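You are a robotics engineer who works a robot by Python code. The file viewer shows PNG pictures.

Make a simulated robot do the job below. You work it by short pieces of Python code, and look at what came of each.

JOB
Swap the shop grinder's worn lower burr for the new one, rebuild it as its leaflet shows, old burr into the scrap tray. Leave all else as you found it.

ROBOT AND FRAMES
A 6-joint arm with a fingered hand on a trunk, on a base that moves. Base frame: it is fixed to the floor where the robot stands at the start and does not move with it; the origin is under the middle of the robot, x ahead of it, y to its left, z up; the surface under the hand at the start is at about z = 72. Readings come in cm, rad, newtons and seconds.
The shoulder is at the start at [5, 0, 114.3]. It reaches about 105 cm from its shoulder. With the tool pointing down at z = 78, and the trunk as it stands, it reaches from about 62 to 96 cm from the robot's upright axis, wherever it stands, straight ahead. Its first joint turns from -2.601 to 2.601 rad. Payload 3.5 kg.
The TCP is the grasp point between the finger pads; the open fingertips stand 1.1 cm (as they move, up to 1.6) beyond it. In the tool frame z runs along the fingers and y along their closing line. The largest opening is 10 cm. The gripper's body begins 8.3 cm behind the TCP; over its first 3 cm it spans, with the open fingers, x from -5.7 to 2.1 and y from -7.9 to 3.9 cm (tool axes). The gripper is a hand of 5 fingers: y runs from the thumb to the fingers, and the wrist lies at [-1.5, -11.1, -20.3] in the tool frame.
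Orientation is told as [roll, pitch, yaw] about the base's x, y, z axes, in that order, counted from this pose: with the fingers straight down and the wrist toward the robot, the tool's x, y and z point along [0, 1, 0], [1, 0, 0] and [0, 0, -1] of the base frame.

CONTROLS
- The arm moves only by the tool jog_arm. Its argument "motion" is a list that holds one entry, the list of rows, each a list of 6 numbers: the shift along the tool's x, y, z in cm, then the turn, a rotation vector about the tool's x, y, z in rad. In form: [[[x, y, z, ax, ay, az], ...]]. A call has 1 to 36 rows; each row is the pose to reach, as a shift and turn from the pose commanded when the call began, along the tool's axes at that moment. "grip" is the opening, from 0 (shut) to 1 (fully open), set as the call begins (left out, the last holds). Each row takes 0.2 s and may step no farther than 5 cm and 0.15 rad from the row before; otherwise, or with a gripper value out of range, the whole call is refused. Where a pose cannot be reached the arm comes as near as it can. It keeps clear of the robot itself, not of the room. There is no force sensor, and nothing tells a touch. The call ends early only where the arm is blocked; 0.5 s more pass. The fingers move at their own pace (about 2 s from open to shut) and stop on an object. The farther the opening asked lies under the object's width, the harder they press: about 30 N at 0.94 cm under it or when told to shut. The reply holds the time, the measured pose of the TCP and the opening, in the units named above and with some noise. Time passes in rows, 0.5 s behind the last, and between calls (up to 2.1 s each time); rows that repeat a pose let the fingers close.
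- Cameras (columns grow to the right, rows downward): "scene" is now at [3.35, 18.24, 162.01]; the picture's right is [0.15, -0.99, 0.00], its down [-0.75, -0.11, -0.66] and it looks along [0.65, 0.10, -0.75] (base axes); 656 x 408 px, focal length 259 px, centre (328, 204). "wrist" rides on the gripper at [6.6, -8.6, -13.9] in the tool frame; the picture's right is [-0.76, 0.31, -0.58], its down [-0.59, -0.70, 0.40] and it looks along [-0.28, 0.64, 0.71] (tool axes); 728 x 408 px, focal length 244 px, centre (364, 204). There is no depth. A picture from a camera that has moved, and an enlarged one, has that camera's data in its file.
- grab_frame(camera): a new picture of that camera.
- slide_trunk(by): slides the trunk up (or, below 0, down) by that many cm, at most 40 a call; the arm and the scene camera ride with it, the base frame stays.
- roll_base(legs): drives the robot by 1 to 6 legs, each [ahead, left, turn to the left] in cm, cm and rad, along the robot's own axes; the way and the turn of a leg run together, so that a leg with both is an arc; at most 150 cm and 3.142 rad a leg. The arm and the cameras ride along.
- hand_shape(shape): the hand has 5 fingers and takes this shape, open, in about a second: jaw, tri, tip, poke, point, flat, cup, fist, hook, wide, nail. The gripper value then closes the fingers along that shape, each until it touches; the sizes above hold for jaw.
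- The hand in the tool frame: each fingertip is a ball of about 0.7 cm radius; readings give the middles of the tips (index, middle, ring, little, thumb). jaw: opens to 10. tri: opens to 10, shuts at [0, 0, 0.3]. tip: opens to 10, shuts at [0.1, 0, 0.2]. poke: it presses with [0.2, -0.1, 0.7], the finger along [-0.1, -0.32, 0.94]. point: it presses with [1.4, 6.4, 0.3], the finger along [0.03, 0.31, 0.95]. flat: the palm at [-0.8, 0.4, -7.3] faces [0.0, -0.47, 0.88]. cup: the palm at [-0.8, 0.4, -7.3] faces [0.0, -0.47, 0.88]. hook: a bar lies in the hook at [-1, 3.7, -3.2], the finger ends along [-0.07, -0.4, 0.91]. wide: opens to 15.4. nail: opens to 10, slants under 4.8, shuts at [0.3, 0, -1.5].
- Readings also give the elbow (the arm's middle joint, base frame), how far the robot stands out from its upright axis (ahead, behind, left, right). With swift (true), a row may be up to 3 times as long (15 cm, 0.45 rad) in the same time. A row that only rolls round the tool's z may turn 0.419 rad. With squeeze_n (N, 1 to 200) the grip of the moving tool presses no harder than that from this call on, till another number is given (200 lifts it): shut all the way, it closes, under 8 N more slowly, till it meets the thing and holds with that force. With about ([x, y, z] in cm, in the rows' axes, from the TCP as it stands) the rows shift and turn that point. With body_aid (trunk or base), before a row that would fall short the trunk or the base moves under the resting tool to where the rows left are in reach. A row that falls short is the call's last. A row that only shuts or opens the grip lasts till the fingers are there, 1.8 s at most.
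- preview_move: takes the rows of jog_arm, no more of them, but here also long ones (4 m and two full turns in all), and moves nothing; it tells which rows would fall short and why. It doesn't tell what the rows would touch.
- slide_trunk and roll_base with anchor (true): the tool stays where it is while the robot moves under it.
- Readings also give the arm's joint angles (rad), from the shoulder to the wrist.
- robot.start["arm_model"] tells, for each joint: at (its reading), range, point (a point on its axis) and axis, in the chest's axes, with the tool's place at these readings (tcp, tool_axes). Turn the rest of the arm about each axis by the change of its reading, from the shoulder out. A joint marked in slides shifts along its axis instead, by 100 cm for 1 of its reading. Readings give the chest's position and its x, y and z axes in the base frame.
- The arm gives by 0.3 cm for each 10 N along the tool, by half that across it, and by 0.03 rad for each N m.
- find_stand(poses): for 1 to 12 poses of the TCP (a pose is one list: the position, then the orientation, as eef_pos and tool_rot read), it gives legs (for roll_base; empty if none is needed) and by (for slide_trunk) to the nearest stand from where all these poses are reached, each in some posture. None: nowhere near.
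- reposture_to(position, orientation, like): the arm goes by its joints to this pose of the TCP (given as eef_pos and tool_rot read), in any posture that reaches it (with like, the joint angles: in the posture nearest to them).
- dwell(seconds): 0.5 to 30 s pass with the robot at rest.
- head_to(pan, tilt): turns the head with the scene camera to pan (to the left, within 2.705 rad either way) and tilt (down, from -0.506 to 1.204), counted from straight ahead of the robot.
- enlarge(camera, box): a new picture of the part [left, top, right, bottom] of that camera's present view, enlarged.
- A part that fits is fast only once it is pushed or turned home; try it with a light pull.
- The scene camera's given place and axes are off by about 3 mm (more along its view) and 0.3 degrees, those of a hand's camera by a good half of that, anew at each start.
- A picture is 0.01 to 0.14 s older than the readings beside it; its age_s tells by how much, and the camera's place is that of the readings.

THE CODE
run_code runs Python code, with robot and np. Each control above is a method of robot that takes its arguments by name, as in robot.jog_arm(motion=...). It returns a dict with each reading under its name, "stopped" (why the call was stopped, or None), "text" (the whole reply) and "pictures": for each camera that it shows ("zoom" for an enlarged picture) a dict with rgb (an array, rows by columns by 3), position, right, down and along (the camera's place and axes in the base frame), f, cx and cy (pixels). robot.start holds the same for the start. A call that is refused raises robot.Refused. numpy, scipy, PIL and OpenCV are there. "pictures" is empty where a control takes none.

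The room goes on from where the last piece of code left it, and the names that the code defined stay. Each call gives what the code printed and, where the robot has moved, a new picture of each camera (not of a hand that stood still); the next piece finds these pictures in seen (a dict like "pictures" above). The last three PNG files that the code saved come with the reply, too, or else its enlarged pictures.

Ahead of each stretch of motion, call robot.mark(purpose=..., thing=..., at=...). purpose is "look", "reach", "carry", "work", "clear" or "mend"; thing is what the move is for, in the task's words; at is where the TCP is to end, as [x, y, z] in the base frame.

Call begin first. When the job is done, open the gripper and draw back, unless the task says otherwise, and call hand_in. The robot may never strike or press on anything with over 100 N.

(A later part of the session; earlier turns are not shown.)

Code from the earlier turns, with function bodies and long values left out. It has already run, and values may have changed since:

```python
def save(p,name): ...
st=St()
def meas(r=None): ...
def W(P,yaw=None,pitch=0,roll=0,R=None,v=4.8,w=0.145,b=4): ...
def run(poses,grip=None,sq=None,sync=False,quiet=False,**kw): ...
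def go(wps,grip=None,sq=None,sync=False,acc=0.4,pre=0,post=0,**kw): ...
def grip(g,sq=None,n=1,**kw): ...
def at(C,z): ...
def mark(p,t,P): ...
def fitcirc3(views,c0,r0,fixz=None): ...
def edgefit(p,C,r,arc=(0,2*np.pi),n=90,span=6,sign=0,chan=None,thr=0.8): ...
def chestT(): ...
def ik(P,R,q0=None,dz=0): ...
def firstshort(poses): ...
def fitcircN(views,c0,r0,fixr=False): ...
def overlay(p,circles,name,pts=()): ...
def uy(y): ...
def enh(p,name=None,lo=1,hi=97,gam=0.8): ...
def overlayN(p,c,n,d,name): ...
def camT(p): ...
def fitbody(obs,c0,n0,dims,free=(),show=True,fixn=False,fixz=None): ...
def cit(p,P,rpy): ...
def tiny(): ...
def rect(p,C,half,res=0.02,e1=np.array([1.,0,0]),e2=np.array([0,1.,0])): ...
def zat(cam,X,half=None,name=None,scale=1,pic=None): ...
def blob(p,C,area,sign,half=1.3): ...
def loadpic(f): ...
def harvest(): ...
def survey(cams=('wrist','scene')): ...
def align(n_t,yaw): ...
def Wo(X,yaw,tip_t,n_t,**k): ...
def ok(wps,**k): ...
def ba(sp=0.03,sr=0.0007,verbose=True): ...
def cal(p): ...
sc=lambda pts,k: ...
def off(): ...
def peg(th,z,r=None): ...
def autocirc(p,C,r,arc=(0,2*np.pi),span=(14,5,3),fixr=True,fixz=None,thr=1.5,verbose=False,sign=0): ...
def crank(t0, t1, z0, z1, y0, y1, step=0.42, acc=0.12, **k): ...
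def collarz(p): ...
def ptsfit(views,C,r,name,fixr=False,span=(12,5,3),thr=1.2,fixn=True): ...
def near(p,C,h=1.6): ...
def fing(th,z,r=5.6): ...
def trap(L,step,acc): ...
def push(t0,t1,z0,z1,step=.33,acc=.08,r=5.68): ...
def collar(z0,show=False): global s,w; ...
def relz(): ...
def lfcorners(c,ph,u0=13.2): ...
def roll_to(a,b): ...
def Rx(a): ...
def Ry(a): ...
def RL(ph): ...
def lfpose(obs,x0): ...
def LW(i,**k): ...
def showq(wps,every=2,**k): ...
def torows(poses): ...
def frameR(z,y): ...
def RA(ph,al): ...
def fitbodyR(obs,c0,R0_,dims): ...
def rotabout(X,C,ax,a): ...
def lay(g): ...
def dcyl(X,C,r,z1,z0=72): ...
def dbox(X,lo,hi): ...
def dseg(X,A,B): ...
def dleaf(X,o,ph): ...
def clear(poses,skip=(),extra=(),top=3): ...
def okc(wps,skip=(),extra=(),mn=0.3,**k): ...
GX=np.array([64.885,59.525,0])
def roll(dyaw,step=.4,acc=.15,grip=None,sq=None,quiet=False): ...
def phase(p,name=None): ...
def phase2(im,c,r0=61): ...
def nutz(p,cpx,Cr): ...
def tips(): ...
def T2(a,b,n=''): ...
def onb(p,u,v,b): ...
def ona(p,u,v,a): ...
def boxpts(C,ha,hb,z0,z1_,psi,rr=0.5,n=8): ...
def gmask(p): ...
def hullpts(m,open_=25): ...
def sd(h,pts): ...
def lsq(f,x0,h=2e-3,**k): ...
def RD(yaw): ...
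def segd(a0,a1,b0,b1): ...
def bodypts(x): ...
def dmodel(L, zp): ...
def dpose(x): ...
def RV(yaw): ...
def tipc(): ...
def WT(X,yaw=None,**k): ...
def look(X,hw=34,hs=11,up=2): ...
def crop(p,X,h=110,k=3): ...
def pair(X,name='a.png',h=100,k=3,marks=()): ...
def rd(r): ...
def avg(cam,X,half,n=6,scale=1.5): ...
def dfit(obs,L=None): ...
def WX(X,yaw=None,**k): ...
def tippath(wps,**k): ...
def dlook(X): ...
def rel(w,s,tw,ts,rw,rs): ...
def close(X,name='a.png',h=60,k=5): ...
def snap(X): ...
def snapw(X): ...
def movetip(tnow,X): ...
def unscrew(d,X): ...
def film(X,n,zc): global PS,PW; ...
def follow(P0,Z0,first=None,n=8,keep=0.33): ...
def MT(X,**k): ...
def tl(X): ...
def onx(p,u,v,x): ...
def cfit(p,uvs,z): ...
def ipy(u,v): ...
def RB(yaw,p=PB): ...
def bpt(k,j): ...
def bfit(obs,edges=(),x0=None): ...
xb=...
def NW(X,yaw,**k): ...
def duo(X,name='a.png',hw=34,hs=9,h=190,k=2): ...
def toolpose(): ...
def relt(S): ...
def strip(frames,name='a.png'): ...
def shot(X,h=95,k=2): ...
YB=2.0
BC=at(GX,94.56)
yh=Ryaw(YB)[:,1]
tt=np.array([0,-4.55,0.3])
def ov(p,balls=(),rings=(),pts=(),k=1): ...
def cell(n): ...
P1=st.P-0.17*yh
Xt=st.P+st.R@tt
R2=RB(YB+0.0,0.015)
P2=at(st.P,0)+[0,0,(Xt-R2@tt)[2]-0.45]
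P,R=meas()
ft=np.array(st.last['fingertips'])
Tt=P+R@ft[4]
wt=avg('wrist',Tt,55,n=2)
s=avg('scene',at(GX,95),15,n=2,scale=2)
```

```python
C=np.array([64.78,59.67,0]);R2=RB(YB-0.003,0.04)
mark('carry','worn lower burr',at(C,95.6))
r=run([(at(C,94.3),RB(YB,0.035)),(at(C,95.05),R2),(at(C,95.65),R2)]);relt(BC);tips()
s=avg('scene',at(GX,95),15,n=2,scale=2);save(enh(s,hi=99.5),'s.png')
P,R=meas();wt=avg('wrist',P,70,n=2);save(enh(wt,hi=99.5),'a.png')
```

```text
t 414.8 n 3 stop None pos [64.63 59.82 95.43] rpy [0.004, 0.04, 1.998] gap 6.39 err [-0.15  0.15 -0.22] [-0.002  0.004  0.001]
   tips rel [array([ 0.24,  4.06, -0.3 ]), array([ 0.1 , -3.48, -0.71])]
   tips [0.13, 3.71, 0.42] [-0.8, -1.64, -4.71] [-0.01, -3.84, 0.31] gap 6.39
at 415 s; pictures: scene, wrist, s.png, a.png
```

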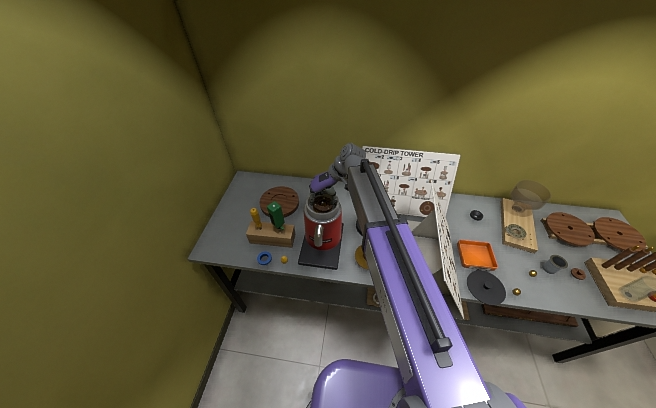

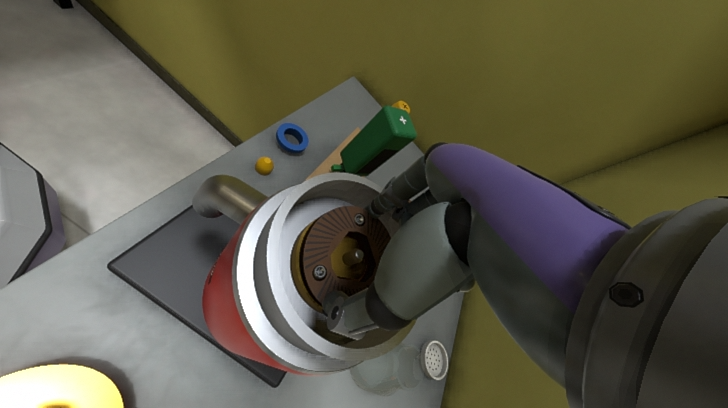

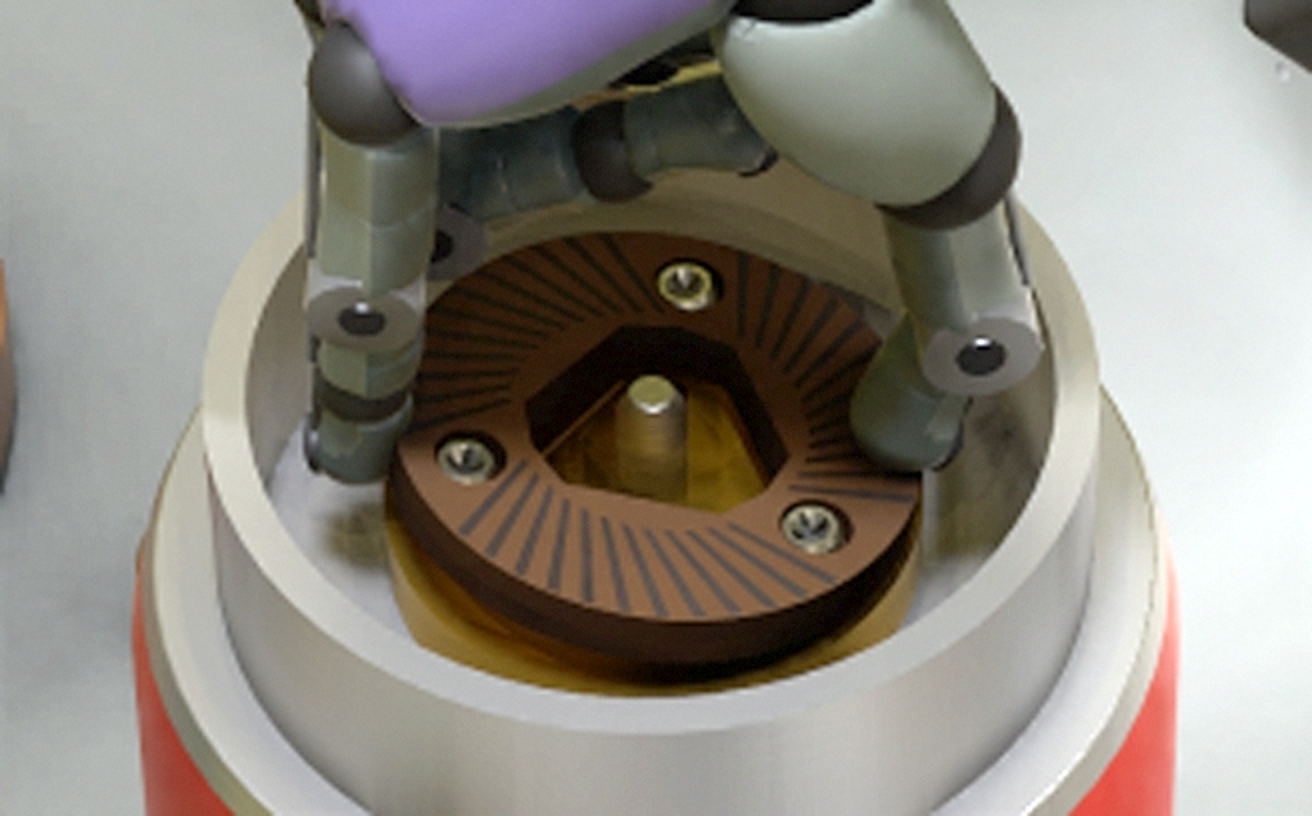

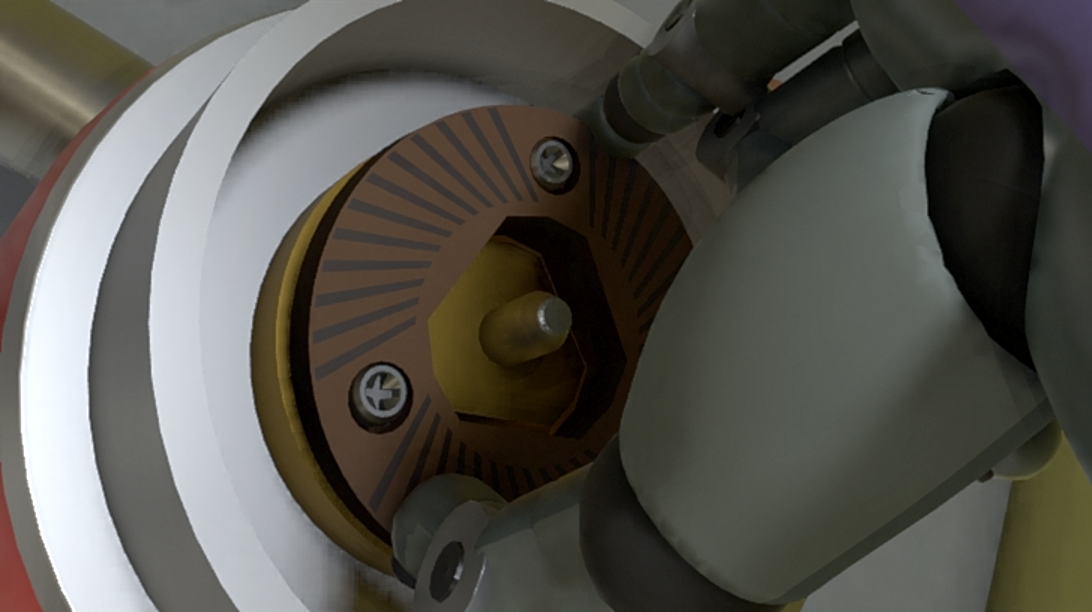

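```python
ti=np.array([0.1,3.7,0.42]);Xi=st.P+st.R@ti
R3=RB(YB,-0.035);P3=Xi-R3@ti+[0,0,0.05]
mark('carry','worn lower burr',P3)
r=go([W(P3,R=R3,w=0.04)]);relt(BC);tips()
s=avg('scene',at(GX,95),15,n=2,scale=2);save(enh(s,hi=99.5),'s.png')
P,R=meas();wt=avg('wrist',P,70,n=2);save(enh(wt,hi=99.5),'a.png')
```

```text
t 415.8 n 3 stop None pos [64.61 59.71 95.73] rpy [0.002, -0.024, 1.995] gap 6.09 err [-0.193  0.064  0.307] [-0.011 -0.003 -0.005]
   tips rel [array([ 0.24,  4.02, -0.88]), array([ 0.17, -3.55, -0.77])]
   tips [0.06, 3.73, 0.38] [-0.83, -1.47, -4.95] [-0.01, -3.84, 0.31] gap 6.09
at 416 s; pictures: scene, wrist, s.png, a.png
```

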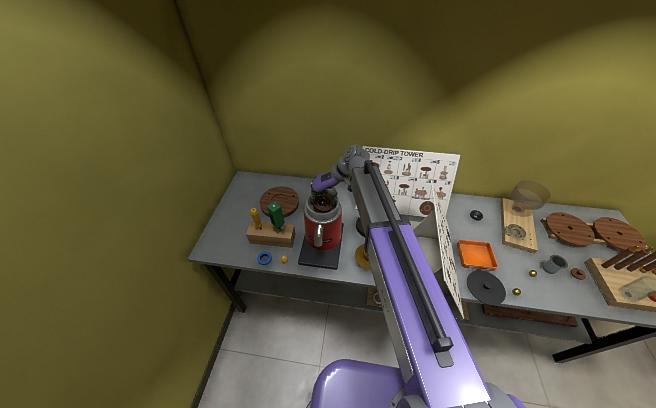

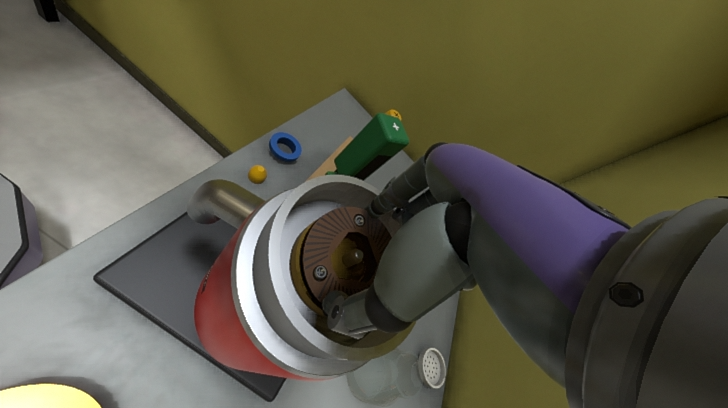

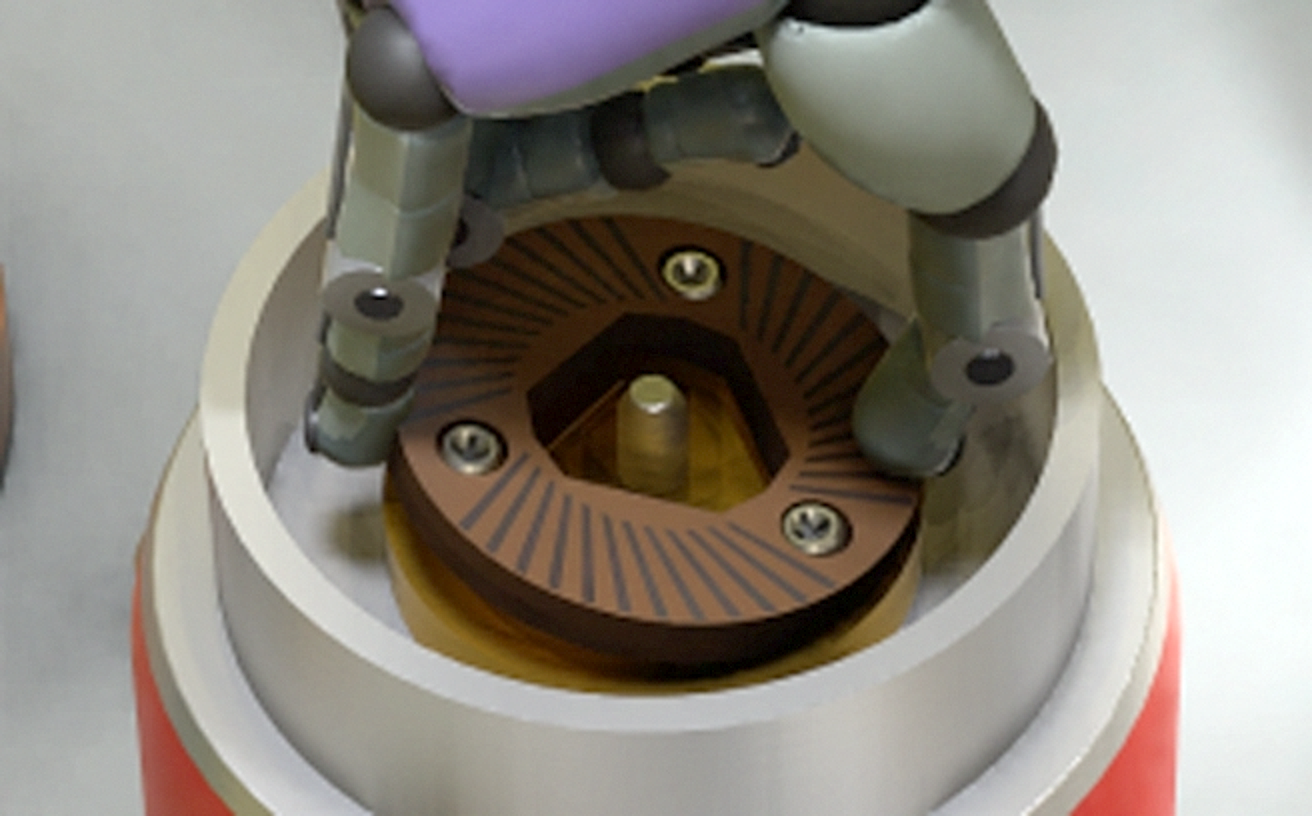

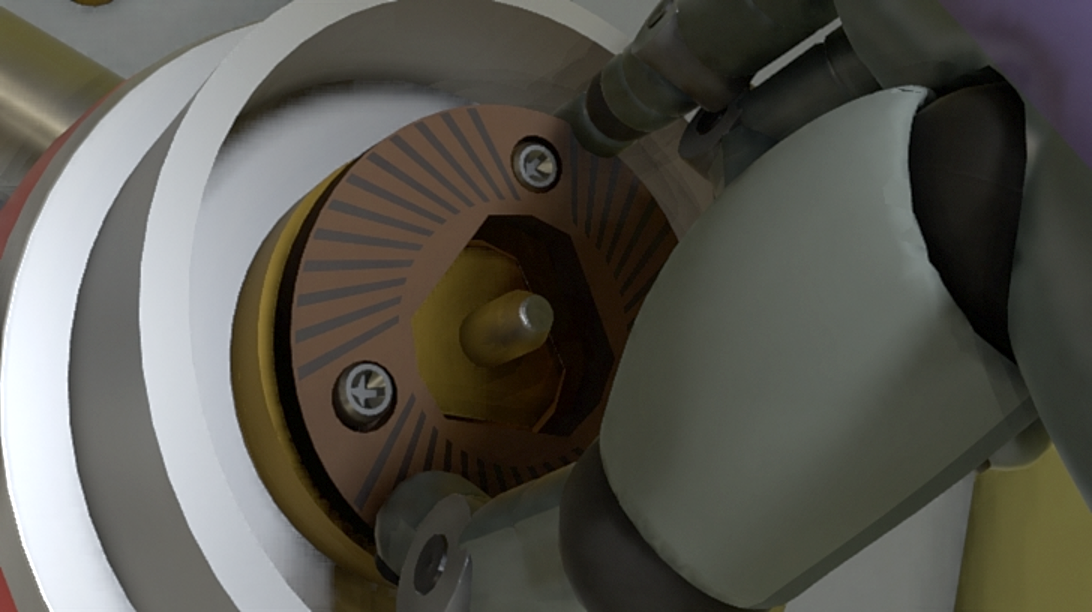

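```python
R3=RB(YB,0.075);P3=np.array([64.78,59.70,96.42])
mark('mend','worn lower burr',P3)
r=go([W(P3,R=R3,w=0.04)]);relt(BC);tips()
s=avg('scene',at(GX,95),15,n=2,scale=2);save(enh(s,hi=99.5),'s.png')
P,R=meas();wt=avg('wrist',P,70,n=2);save(enh(wt,hi=99.5),'a.png')
```

```text
t 417.0 n 4 stop None pos [64.73 60.03 96.36] rpy [-0.001, 0.07, 1.996] gap 4.69 err [-0.05  0.33 -0.06] [ 0.005  0.001 -0.004]
   tips rel [array([-0.13,  3.76, -1.25]), array([ 0.  , -1.41, -1.86])]
   tips [-0.06, 3.27, 0.32] [-0.83, -1.47, -4.95] [0.07, -1.93, 0.08] gap 4.69
at 419 s; pictures: scene, wrist, s.png, a.png
```

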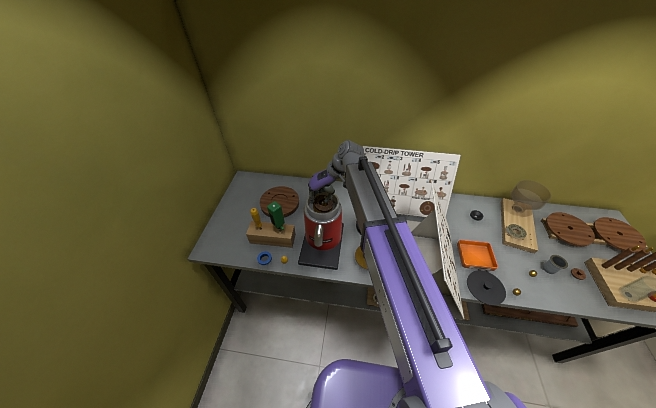

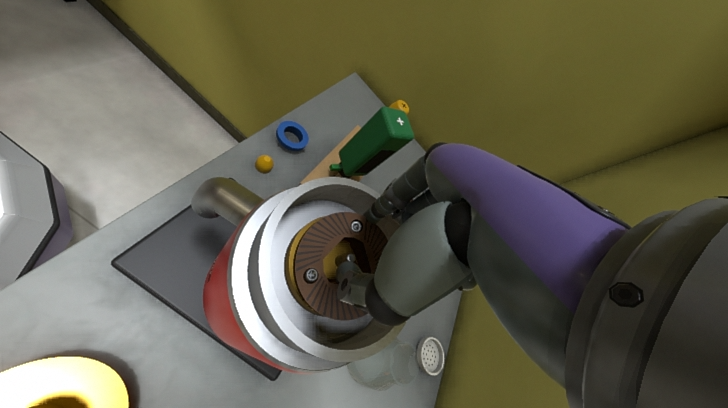

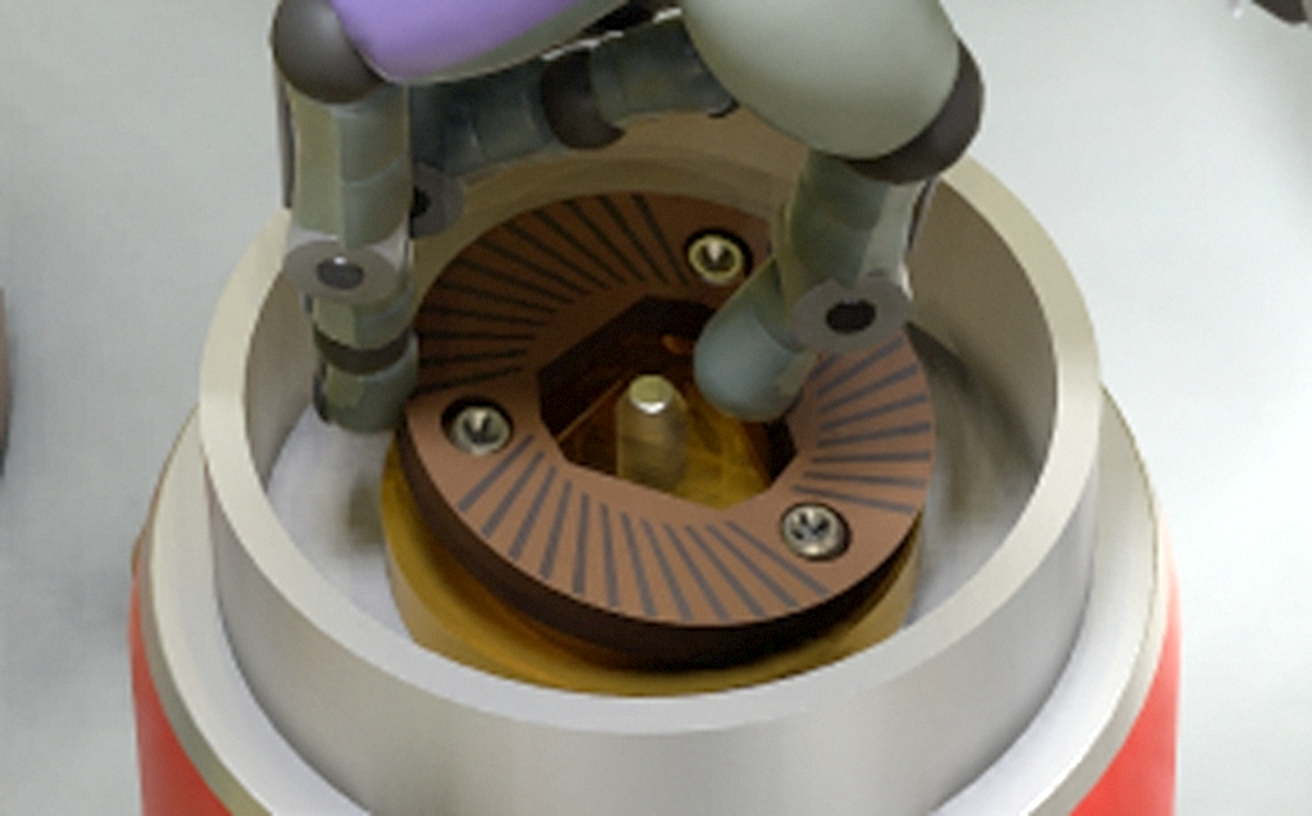

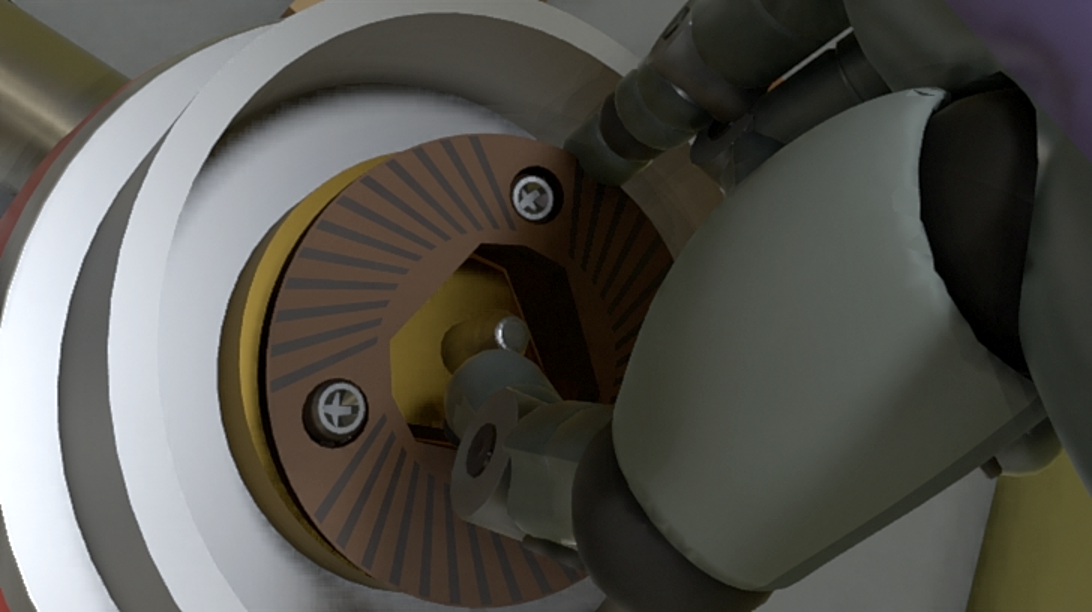

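```python
print(xb,[np.round(xb[:3]+dpose(xb)@bpt(k,'h'),2) for k in range(3)]);print([np.round(GX+2.8*uy(a),2) for a in (0.276,-1.827,2.361)])
S1=at(GX,94.9)+2.8*uy(-1.827)
a_,b_=close(S1,'a.png',h=80,k=4)
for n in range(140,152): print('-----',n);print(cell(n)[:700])
```

```text
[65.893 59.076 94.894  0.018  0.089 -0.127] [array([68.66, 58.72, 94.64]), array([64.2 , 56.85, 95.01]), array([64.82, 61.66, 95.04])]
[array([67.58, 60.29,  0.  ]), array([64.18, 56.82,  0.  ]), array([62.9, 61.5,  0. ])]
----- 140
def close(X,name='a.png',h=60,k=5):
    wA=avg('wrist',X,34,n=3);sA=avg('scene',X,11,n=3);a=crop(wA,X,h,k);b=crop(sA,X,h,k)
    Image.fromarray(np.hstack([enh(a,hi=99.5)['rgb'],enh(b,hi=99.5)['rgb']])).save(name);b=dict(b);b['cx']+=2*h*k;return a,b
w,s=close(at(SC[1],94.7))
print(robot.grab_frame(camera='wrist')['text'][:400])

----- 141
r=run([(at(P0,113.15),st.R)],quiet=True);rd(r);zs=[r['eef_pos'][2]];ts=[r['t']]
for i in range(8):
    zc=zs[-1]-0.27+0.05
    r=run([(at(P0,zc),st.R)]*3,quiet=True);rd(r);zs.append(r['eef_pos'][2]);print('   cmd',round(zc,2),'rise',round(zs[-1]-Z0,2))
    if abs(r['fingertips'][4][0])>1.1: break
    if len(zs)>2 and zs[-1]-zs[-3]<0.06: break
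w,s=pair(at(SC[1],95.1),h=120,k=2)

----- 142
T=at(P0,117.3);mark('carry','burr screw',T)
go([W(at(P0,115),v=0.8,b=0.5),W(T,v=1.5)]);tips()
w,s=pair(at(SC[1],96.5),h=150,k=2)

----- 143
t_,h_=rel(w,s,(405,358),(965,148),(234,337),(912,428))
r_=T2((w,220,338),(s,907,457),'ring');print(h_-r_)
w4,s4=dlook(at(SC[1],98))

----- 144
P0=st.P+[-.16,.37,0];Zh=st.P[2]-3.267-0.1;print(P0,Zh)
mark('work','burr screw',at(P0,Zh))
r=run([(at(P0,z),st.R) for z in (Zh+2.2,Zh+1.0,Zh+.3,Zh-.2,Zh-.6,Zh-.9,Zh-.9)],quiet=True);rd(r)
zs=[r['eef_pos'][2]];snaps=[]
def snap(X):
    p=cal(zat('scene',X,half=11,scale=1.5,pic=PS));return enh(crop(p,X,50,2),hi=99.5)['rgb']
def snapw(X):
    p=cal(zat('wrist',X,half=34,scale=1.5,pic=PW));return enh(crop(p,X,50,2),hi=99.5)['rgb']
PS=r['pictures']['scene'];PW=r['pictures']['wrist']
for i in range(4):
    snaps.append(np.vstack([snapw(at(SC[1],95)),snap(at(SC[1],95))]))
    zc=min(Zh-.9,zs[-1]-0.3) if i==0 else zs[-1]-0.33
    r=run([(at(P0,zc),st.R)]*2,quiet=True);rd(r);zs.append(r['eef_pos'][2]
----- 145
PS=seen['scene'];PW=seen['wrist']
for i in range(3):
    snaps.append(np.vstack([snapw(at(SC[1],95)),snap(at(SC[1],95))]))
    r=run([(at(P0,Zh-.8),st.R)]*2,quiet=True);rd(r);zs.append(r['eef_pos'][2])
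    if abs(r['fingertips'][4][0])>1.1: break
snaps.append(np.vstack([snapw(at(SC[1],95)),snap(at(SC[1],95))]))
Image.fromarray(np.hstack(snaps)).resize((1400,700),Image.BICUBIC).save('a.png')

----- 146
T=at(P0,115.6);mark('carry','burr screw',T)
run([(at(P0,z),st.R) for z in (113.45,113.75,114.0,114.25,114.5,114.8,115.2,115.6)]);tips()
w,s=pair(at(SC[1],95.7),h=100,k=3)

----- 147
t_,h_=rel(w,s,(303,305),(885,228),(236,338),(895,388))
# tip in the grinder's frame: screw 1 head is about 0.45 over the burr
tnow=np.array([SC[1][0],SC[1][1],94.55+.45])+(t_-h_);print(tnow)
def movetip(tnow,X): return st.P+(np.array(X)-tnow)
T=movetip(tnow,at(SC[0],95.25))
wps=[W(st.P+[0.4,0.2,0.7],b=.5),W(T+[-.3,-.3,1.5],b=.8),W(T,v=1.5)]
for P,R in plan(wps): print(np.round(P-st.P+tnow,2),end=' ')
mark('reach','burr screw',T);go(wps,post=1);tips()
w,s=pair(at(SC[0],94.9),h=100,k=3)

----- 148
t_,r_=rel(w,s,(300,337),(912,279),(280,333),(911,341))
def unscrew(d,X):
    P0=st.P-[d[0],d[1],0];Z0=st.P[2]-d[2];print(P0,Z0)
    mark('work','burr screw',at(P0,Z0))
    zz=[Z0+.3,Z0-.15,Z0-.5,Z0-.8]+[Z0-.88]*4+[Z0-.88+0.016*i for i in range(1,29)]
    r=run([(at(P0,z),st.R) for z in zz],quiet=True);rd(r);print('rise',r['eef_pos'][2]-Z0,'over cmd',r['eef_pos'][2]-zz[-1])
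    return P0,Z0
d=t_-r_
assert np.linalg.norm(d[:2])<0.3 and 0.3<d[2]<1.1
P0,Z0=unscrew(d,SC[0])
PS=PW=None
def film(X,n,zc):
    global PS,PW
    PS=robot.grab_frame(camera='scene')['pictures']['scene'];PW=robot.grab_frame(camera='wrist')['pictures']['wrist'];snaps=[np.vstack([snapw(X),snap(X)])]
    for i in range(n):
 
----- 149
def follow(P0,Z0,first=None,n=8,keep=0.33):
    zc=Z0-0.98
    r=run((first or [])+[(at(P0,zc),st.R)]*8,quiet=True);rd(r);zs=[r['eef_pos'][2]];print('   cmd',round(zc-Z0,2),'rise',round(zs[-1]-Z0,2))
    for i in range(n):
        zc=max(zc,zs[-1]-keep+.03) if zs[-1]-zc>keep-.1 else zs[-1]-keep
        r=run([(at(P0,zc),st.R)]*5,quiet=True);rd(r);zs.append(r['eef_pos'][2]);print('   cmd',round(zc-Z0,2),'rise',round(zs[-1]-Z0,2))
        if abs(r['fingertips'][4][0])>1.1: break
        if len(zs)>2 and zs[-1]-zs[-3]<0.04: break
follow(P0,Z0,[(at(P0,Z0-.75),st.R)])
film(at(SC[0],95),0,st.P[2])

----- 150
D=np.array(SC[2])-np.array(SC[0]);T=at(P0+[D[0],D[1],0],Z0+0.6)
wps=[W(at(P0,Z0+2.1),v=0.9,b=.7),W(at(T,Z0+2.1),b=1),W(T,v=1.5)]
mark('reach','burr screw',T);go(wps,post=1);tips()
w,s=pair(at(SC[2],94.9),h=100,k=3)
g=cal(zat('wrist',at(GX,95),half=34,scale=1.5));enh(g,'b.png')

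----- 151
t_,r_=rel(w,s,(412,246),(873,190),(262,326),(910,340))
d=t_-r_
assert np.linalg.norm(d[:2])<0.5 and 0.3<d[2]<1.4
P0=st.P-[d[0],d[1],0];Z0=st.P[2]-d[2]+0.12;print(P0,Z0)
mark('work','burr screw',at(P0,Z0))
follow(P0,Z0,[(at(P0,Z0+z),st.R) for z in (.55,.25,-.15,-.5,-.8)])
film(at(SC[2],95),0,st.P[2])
at 422 s; pictures: a.png
```

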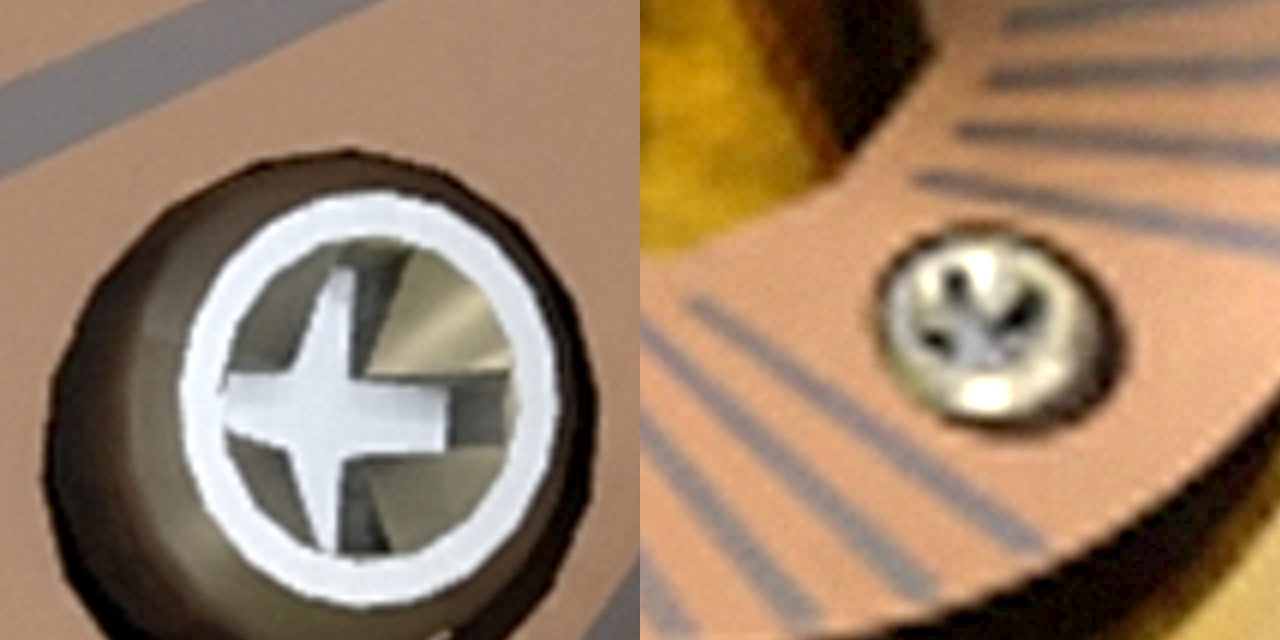

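```python
s1=avg('scene',at(GX,95.3),12,n=4,scale=2);w1=avg('wrist',at(GX,95.3),52,n=2,scale=2)
save(enh(s1,hi=99.5),'s.png');save(enh(w1,hi=99.5,gam=0.6),'a.png');print(st.last['fingertips'],robot.grab_frame(camera='wrist')['text'][:600])
```

```text
[[-0.06, 3.27, 0.32], [-0.83, -1.47, -4.95], [-2.31, -1.81, -5.5], [-3.15, -1.7, -6.33], [0.07, -1.93, 0.08]] taken
at 426 s; pictures: s.png, a.png
```

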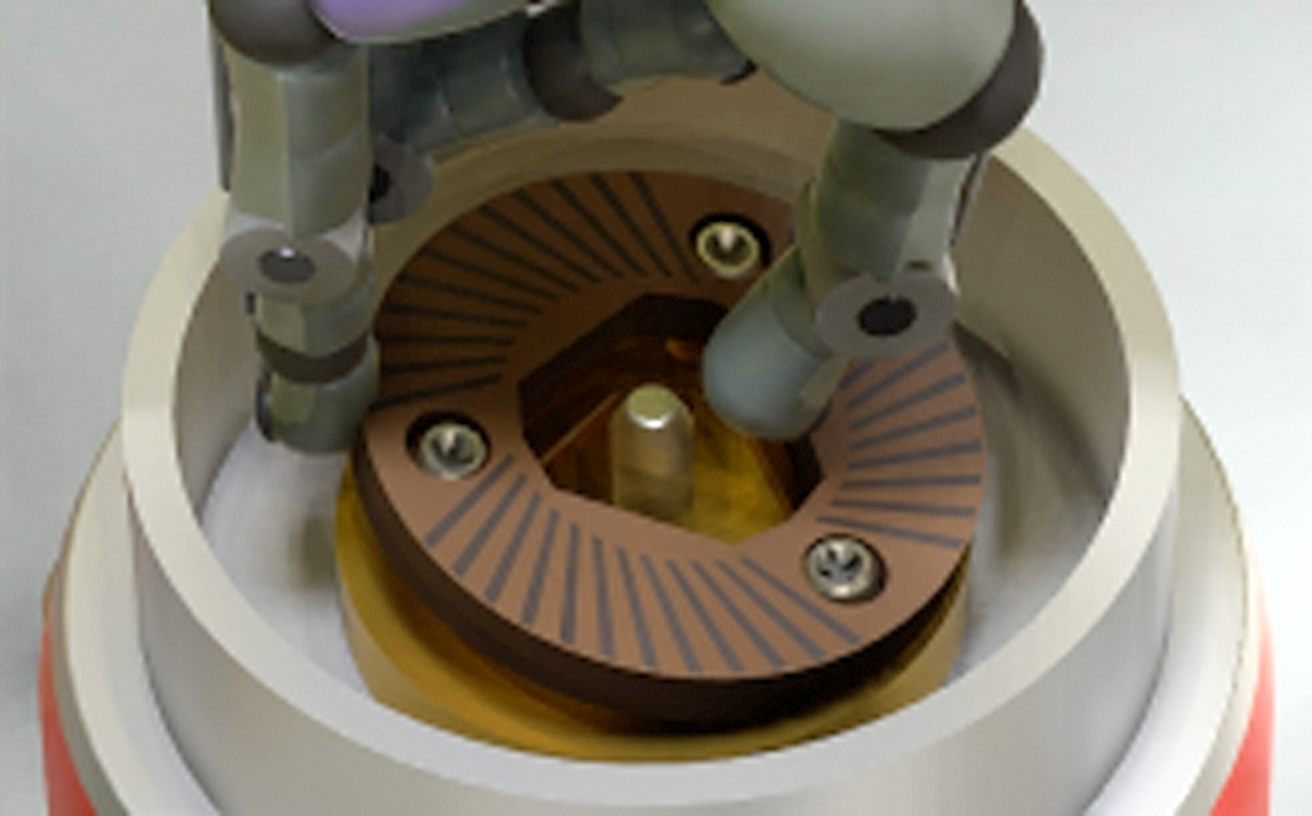

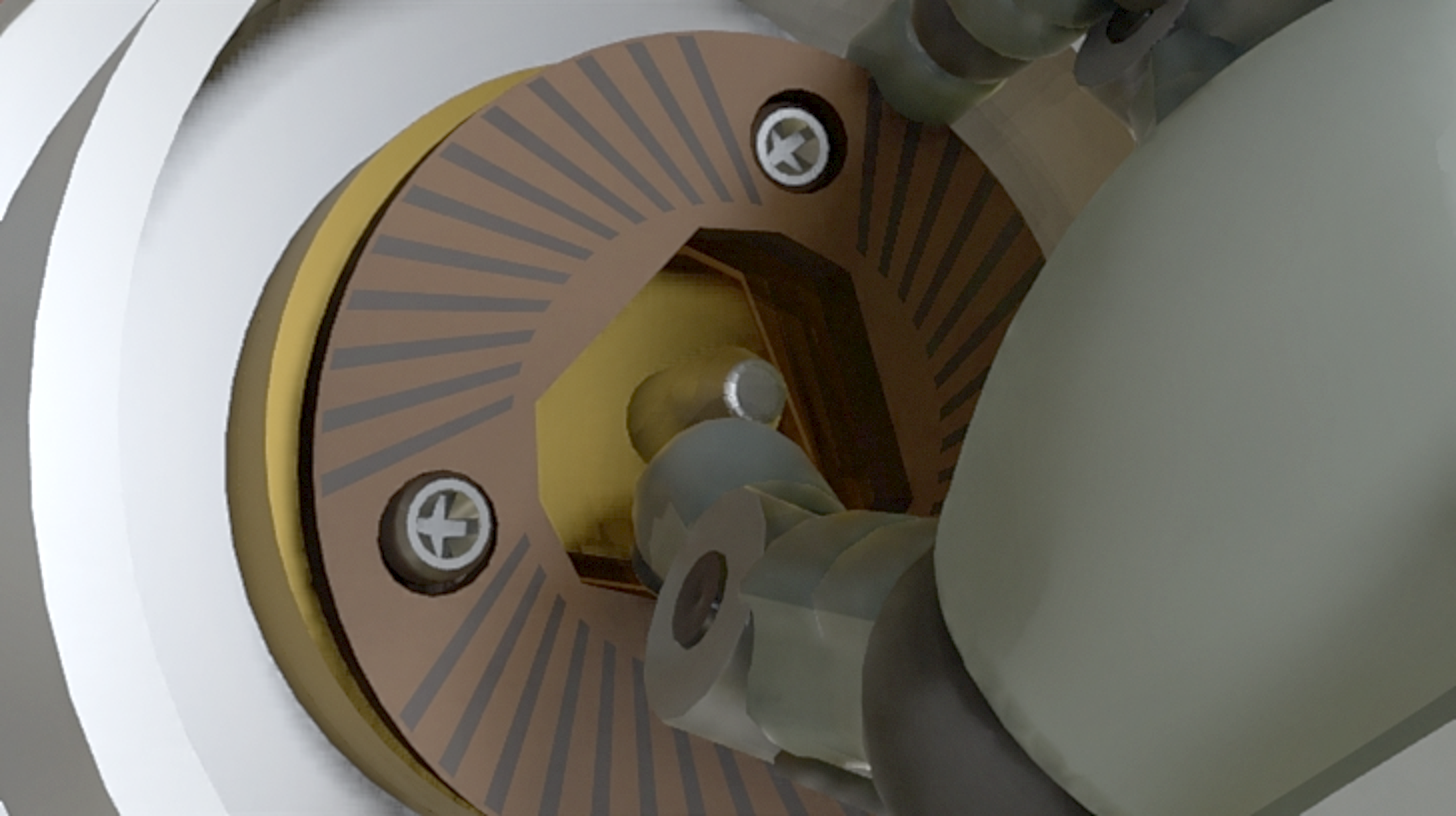

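```python
obs=[(w1,1,'h',(438,533)),(w1,2,'h',(799,141)),(w1,1,-1,(537,403)),(w1,1,0,(540,496)),(w1,1,1,(580,582)),(w1,2,1,(700,229)),(w1,2,0,(779,232)),(w1,2,-1,(850,272)),(w1,0,1,(912,498)),
(s1,0,'h',(730,247)),(s1,1,'h',(845,568)),(s1,2,'h',(448,445)),(s1,0,1,(641,294)),(s1,2,-1,(519,388)),(s1,2,0,(521,440)),(s1,2,1,(555,490)),(s1,1,-1,(735,548)),(s1,1,0,(790,523)),(s1,1,1,(822,478))]
xb2=bfit(obs,[],[65.1,59.4,95.5,0.1,0.1,.2]);Rm=dpose(xb2)
print([np.round(xb2[:3]+Rm@bpt(k,'h'),2) for k in range(3)])
P,R=meas();ft=np.array(st.last['fingertips']);print('index in burr',Rm.T@(P+R@ft[0]-xb2[:3]),P+R@ft[0]);tiny()
```

```text
[65.291 59.387 95.163  0.197  0.037  0.197] res 0.08 0.031 normal [ 0.037 -0.196  0.98 ]
[array([68.04, 59.93, 95.17]), array([64.38, 56.78, 94.68]), array([63.45, 61.44, 95.64])]
index in burr [-1.098  3.961 -0.142] [63.449 63.006 95.812]
at 426 s; pictures: t.png
```

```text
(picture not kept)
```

```python
ti=np.array([-0.06,3.27,0.32]);Xi=st.P+st.R@ti
R3=RB(YB+0.03,0.15);P3=Xi+np.array([-0.55,0.2,-1.3])-R3@ti
print(P3,'thumb',P3+R3@np.array([0.07,-1.93,0.08])-BC)
mark('mend','worn lower burr',P3)
Pm=Xi+np.array([-0.5,0.1,-0.6])-RB(YB+0.02,0.11)@ti
r=go([W(Pm,R=RB(YB+0.02,0.11),v=0.35,b=0.2),W(P3,R=R3,v=0.3)],post=1);relt(BC);tips()
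s=avg('scene',at(GX,95),15,n=2,scale=2);save(enh(s,hi=99.5),'s.png')
P,R=meas();wt=avg('wrist',P,70,n=2);save(enh(wt,hi=99.5),'a.png')
```

```text
[64.296 59.986 95.361] thumb [ 0.199 -1.291  1.01 ]
t 427.4 n 6 stop None pos [64.05 60.39 95.42] rpy [0.002, 0.149, 2.027] gap 4.09 err [-0.246  0.404  0.059] [ 0.     0.002 -0.003]
   tips rel [array([ 0.24,  4.02, -0.  ]), array([ 0.57, -0.6 , -1.1 ])]
   tips [-0.13, 2.97, 0.42] [-0.83, -1.47, -4.95] [0.2, -1.76, 0.02] gap 4.09
at 429 s; pictures: scene, wrist, s.png, a.png
```

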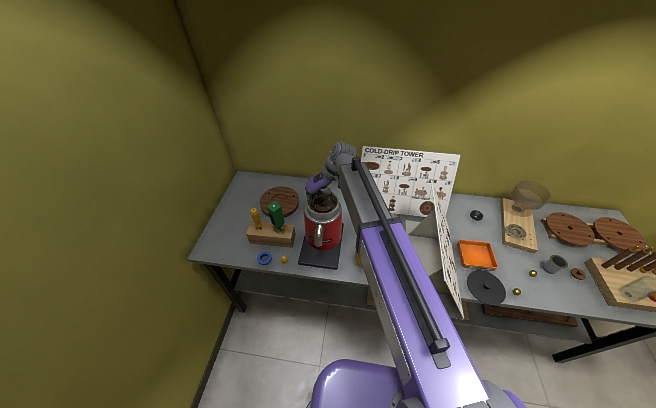

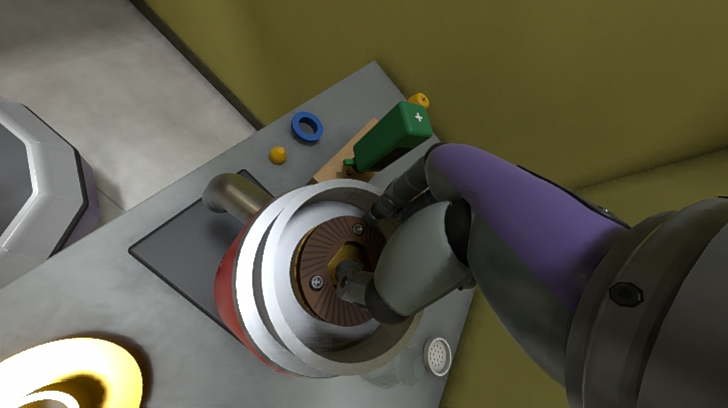

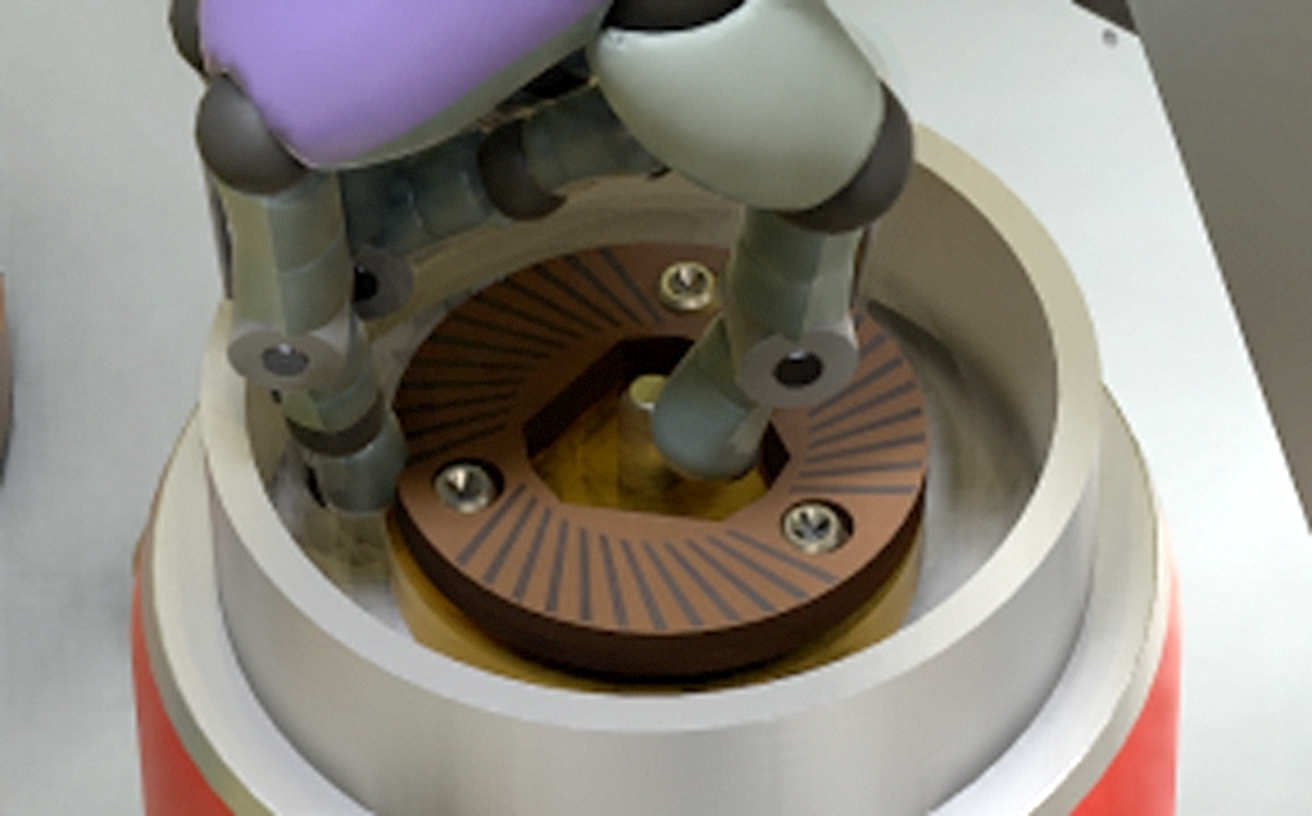

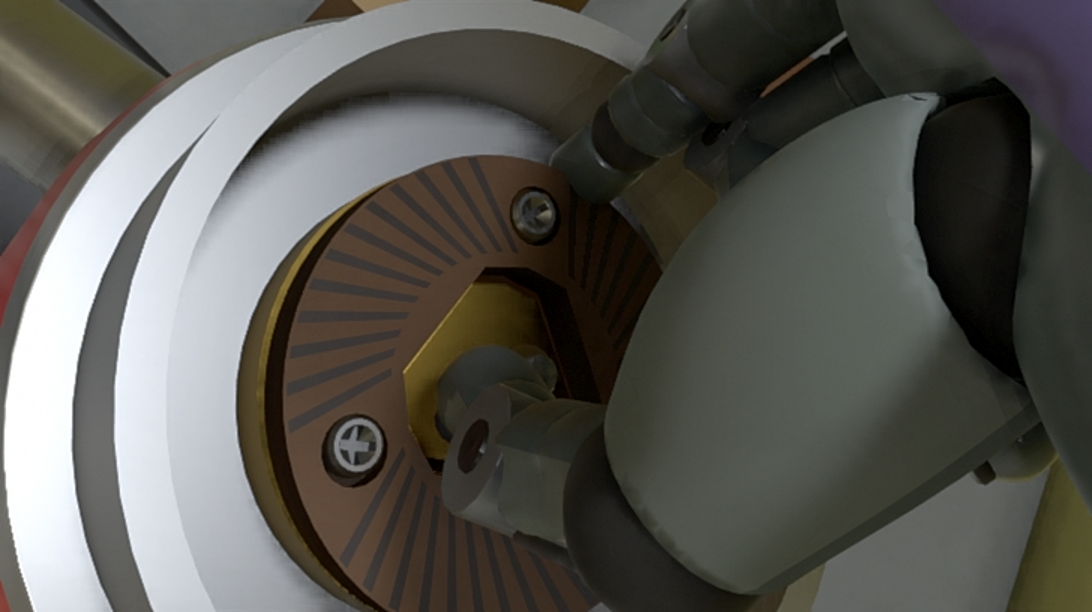

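```python
T=at(GX,99.5)+[-1.0,1.5,0]
mark('clear','worn lower burr',T)
P0_=st.P.copy()
r=go([W(P0_+[0,0,2.0],R=RB(YB,0.1),v=1.2,b=1),W(T,R=RB(1.8,0.0))],grip=0.5,pre=3);tips()
s=avg('scene',at(GX,95),15,n=2,scale=2);save(enh(s,hi=99.5),'s.png')
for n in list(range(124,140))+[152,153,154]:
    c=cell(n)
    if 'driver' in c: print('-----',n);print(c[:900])
```

```text
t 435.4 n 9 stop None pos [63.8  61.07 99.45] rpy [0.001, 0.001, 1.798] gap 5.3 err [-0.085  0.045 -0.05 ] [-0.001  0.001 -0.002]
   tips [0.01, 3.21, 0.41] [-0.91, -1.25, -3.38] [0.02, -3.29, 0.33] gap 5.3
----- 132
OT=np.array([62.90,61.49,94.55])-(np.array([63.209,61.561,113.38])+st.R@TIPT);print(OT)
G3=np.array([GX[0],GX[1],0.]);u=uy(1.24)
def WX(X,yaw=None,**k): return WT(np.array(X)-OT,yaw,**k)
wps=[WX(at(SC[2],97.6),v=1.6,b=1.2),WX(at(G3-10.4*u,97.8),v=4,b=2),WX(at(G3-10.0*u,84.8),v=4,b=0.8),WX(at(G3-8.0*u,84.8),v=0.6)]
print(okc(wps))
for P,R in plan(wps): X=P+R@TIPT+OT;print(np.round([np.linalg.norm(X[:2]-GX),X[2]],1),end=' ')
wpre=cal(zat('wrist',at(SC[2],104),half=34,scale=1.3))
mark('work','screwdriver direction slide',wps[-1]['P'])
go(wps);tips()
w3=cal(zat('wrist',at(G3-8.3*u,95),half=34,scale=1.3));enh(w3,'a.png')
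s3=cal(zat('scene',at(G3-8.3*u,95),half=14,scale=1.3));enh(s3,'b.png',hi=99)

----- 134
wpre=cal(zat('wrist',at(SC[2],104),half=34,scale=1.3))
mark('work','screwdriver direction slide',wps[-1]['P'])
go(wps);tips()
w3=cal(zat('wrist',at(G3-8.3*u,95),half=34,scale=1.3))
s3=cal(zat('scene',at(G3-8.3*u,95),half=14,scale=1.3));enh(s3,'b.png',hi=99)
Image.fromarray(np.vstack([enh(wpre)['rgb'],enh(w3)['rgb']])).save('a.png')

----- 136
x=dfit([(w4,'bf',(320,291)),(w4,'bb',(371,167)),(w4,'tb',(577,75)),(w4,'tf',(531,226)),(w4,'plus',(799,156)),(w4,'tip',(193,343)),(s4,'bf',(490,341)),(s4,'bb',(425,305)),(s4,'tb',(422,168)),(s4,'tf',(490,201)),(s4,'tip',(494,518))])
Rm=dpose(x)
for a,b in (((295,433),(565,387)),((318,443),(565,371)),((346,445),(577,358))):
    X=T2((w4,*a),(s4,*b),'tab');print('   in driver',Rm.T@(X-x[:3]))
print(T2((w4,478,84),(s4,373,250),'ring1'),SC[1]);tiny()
at 435 s; pictures: scene, wrist, s.png
```

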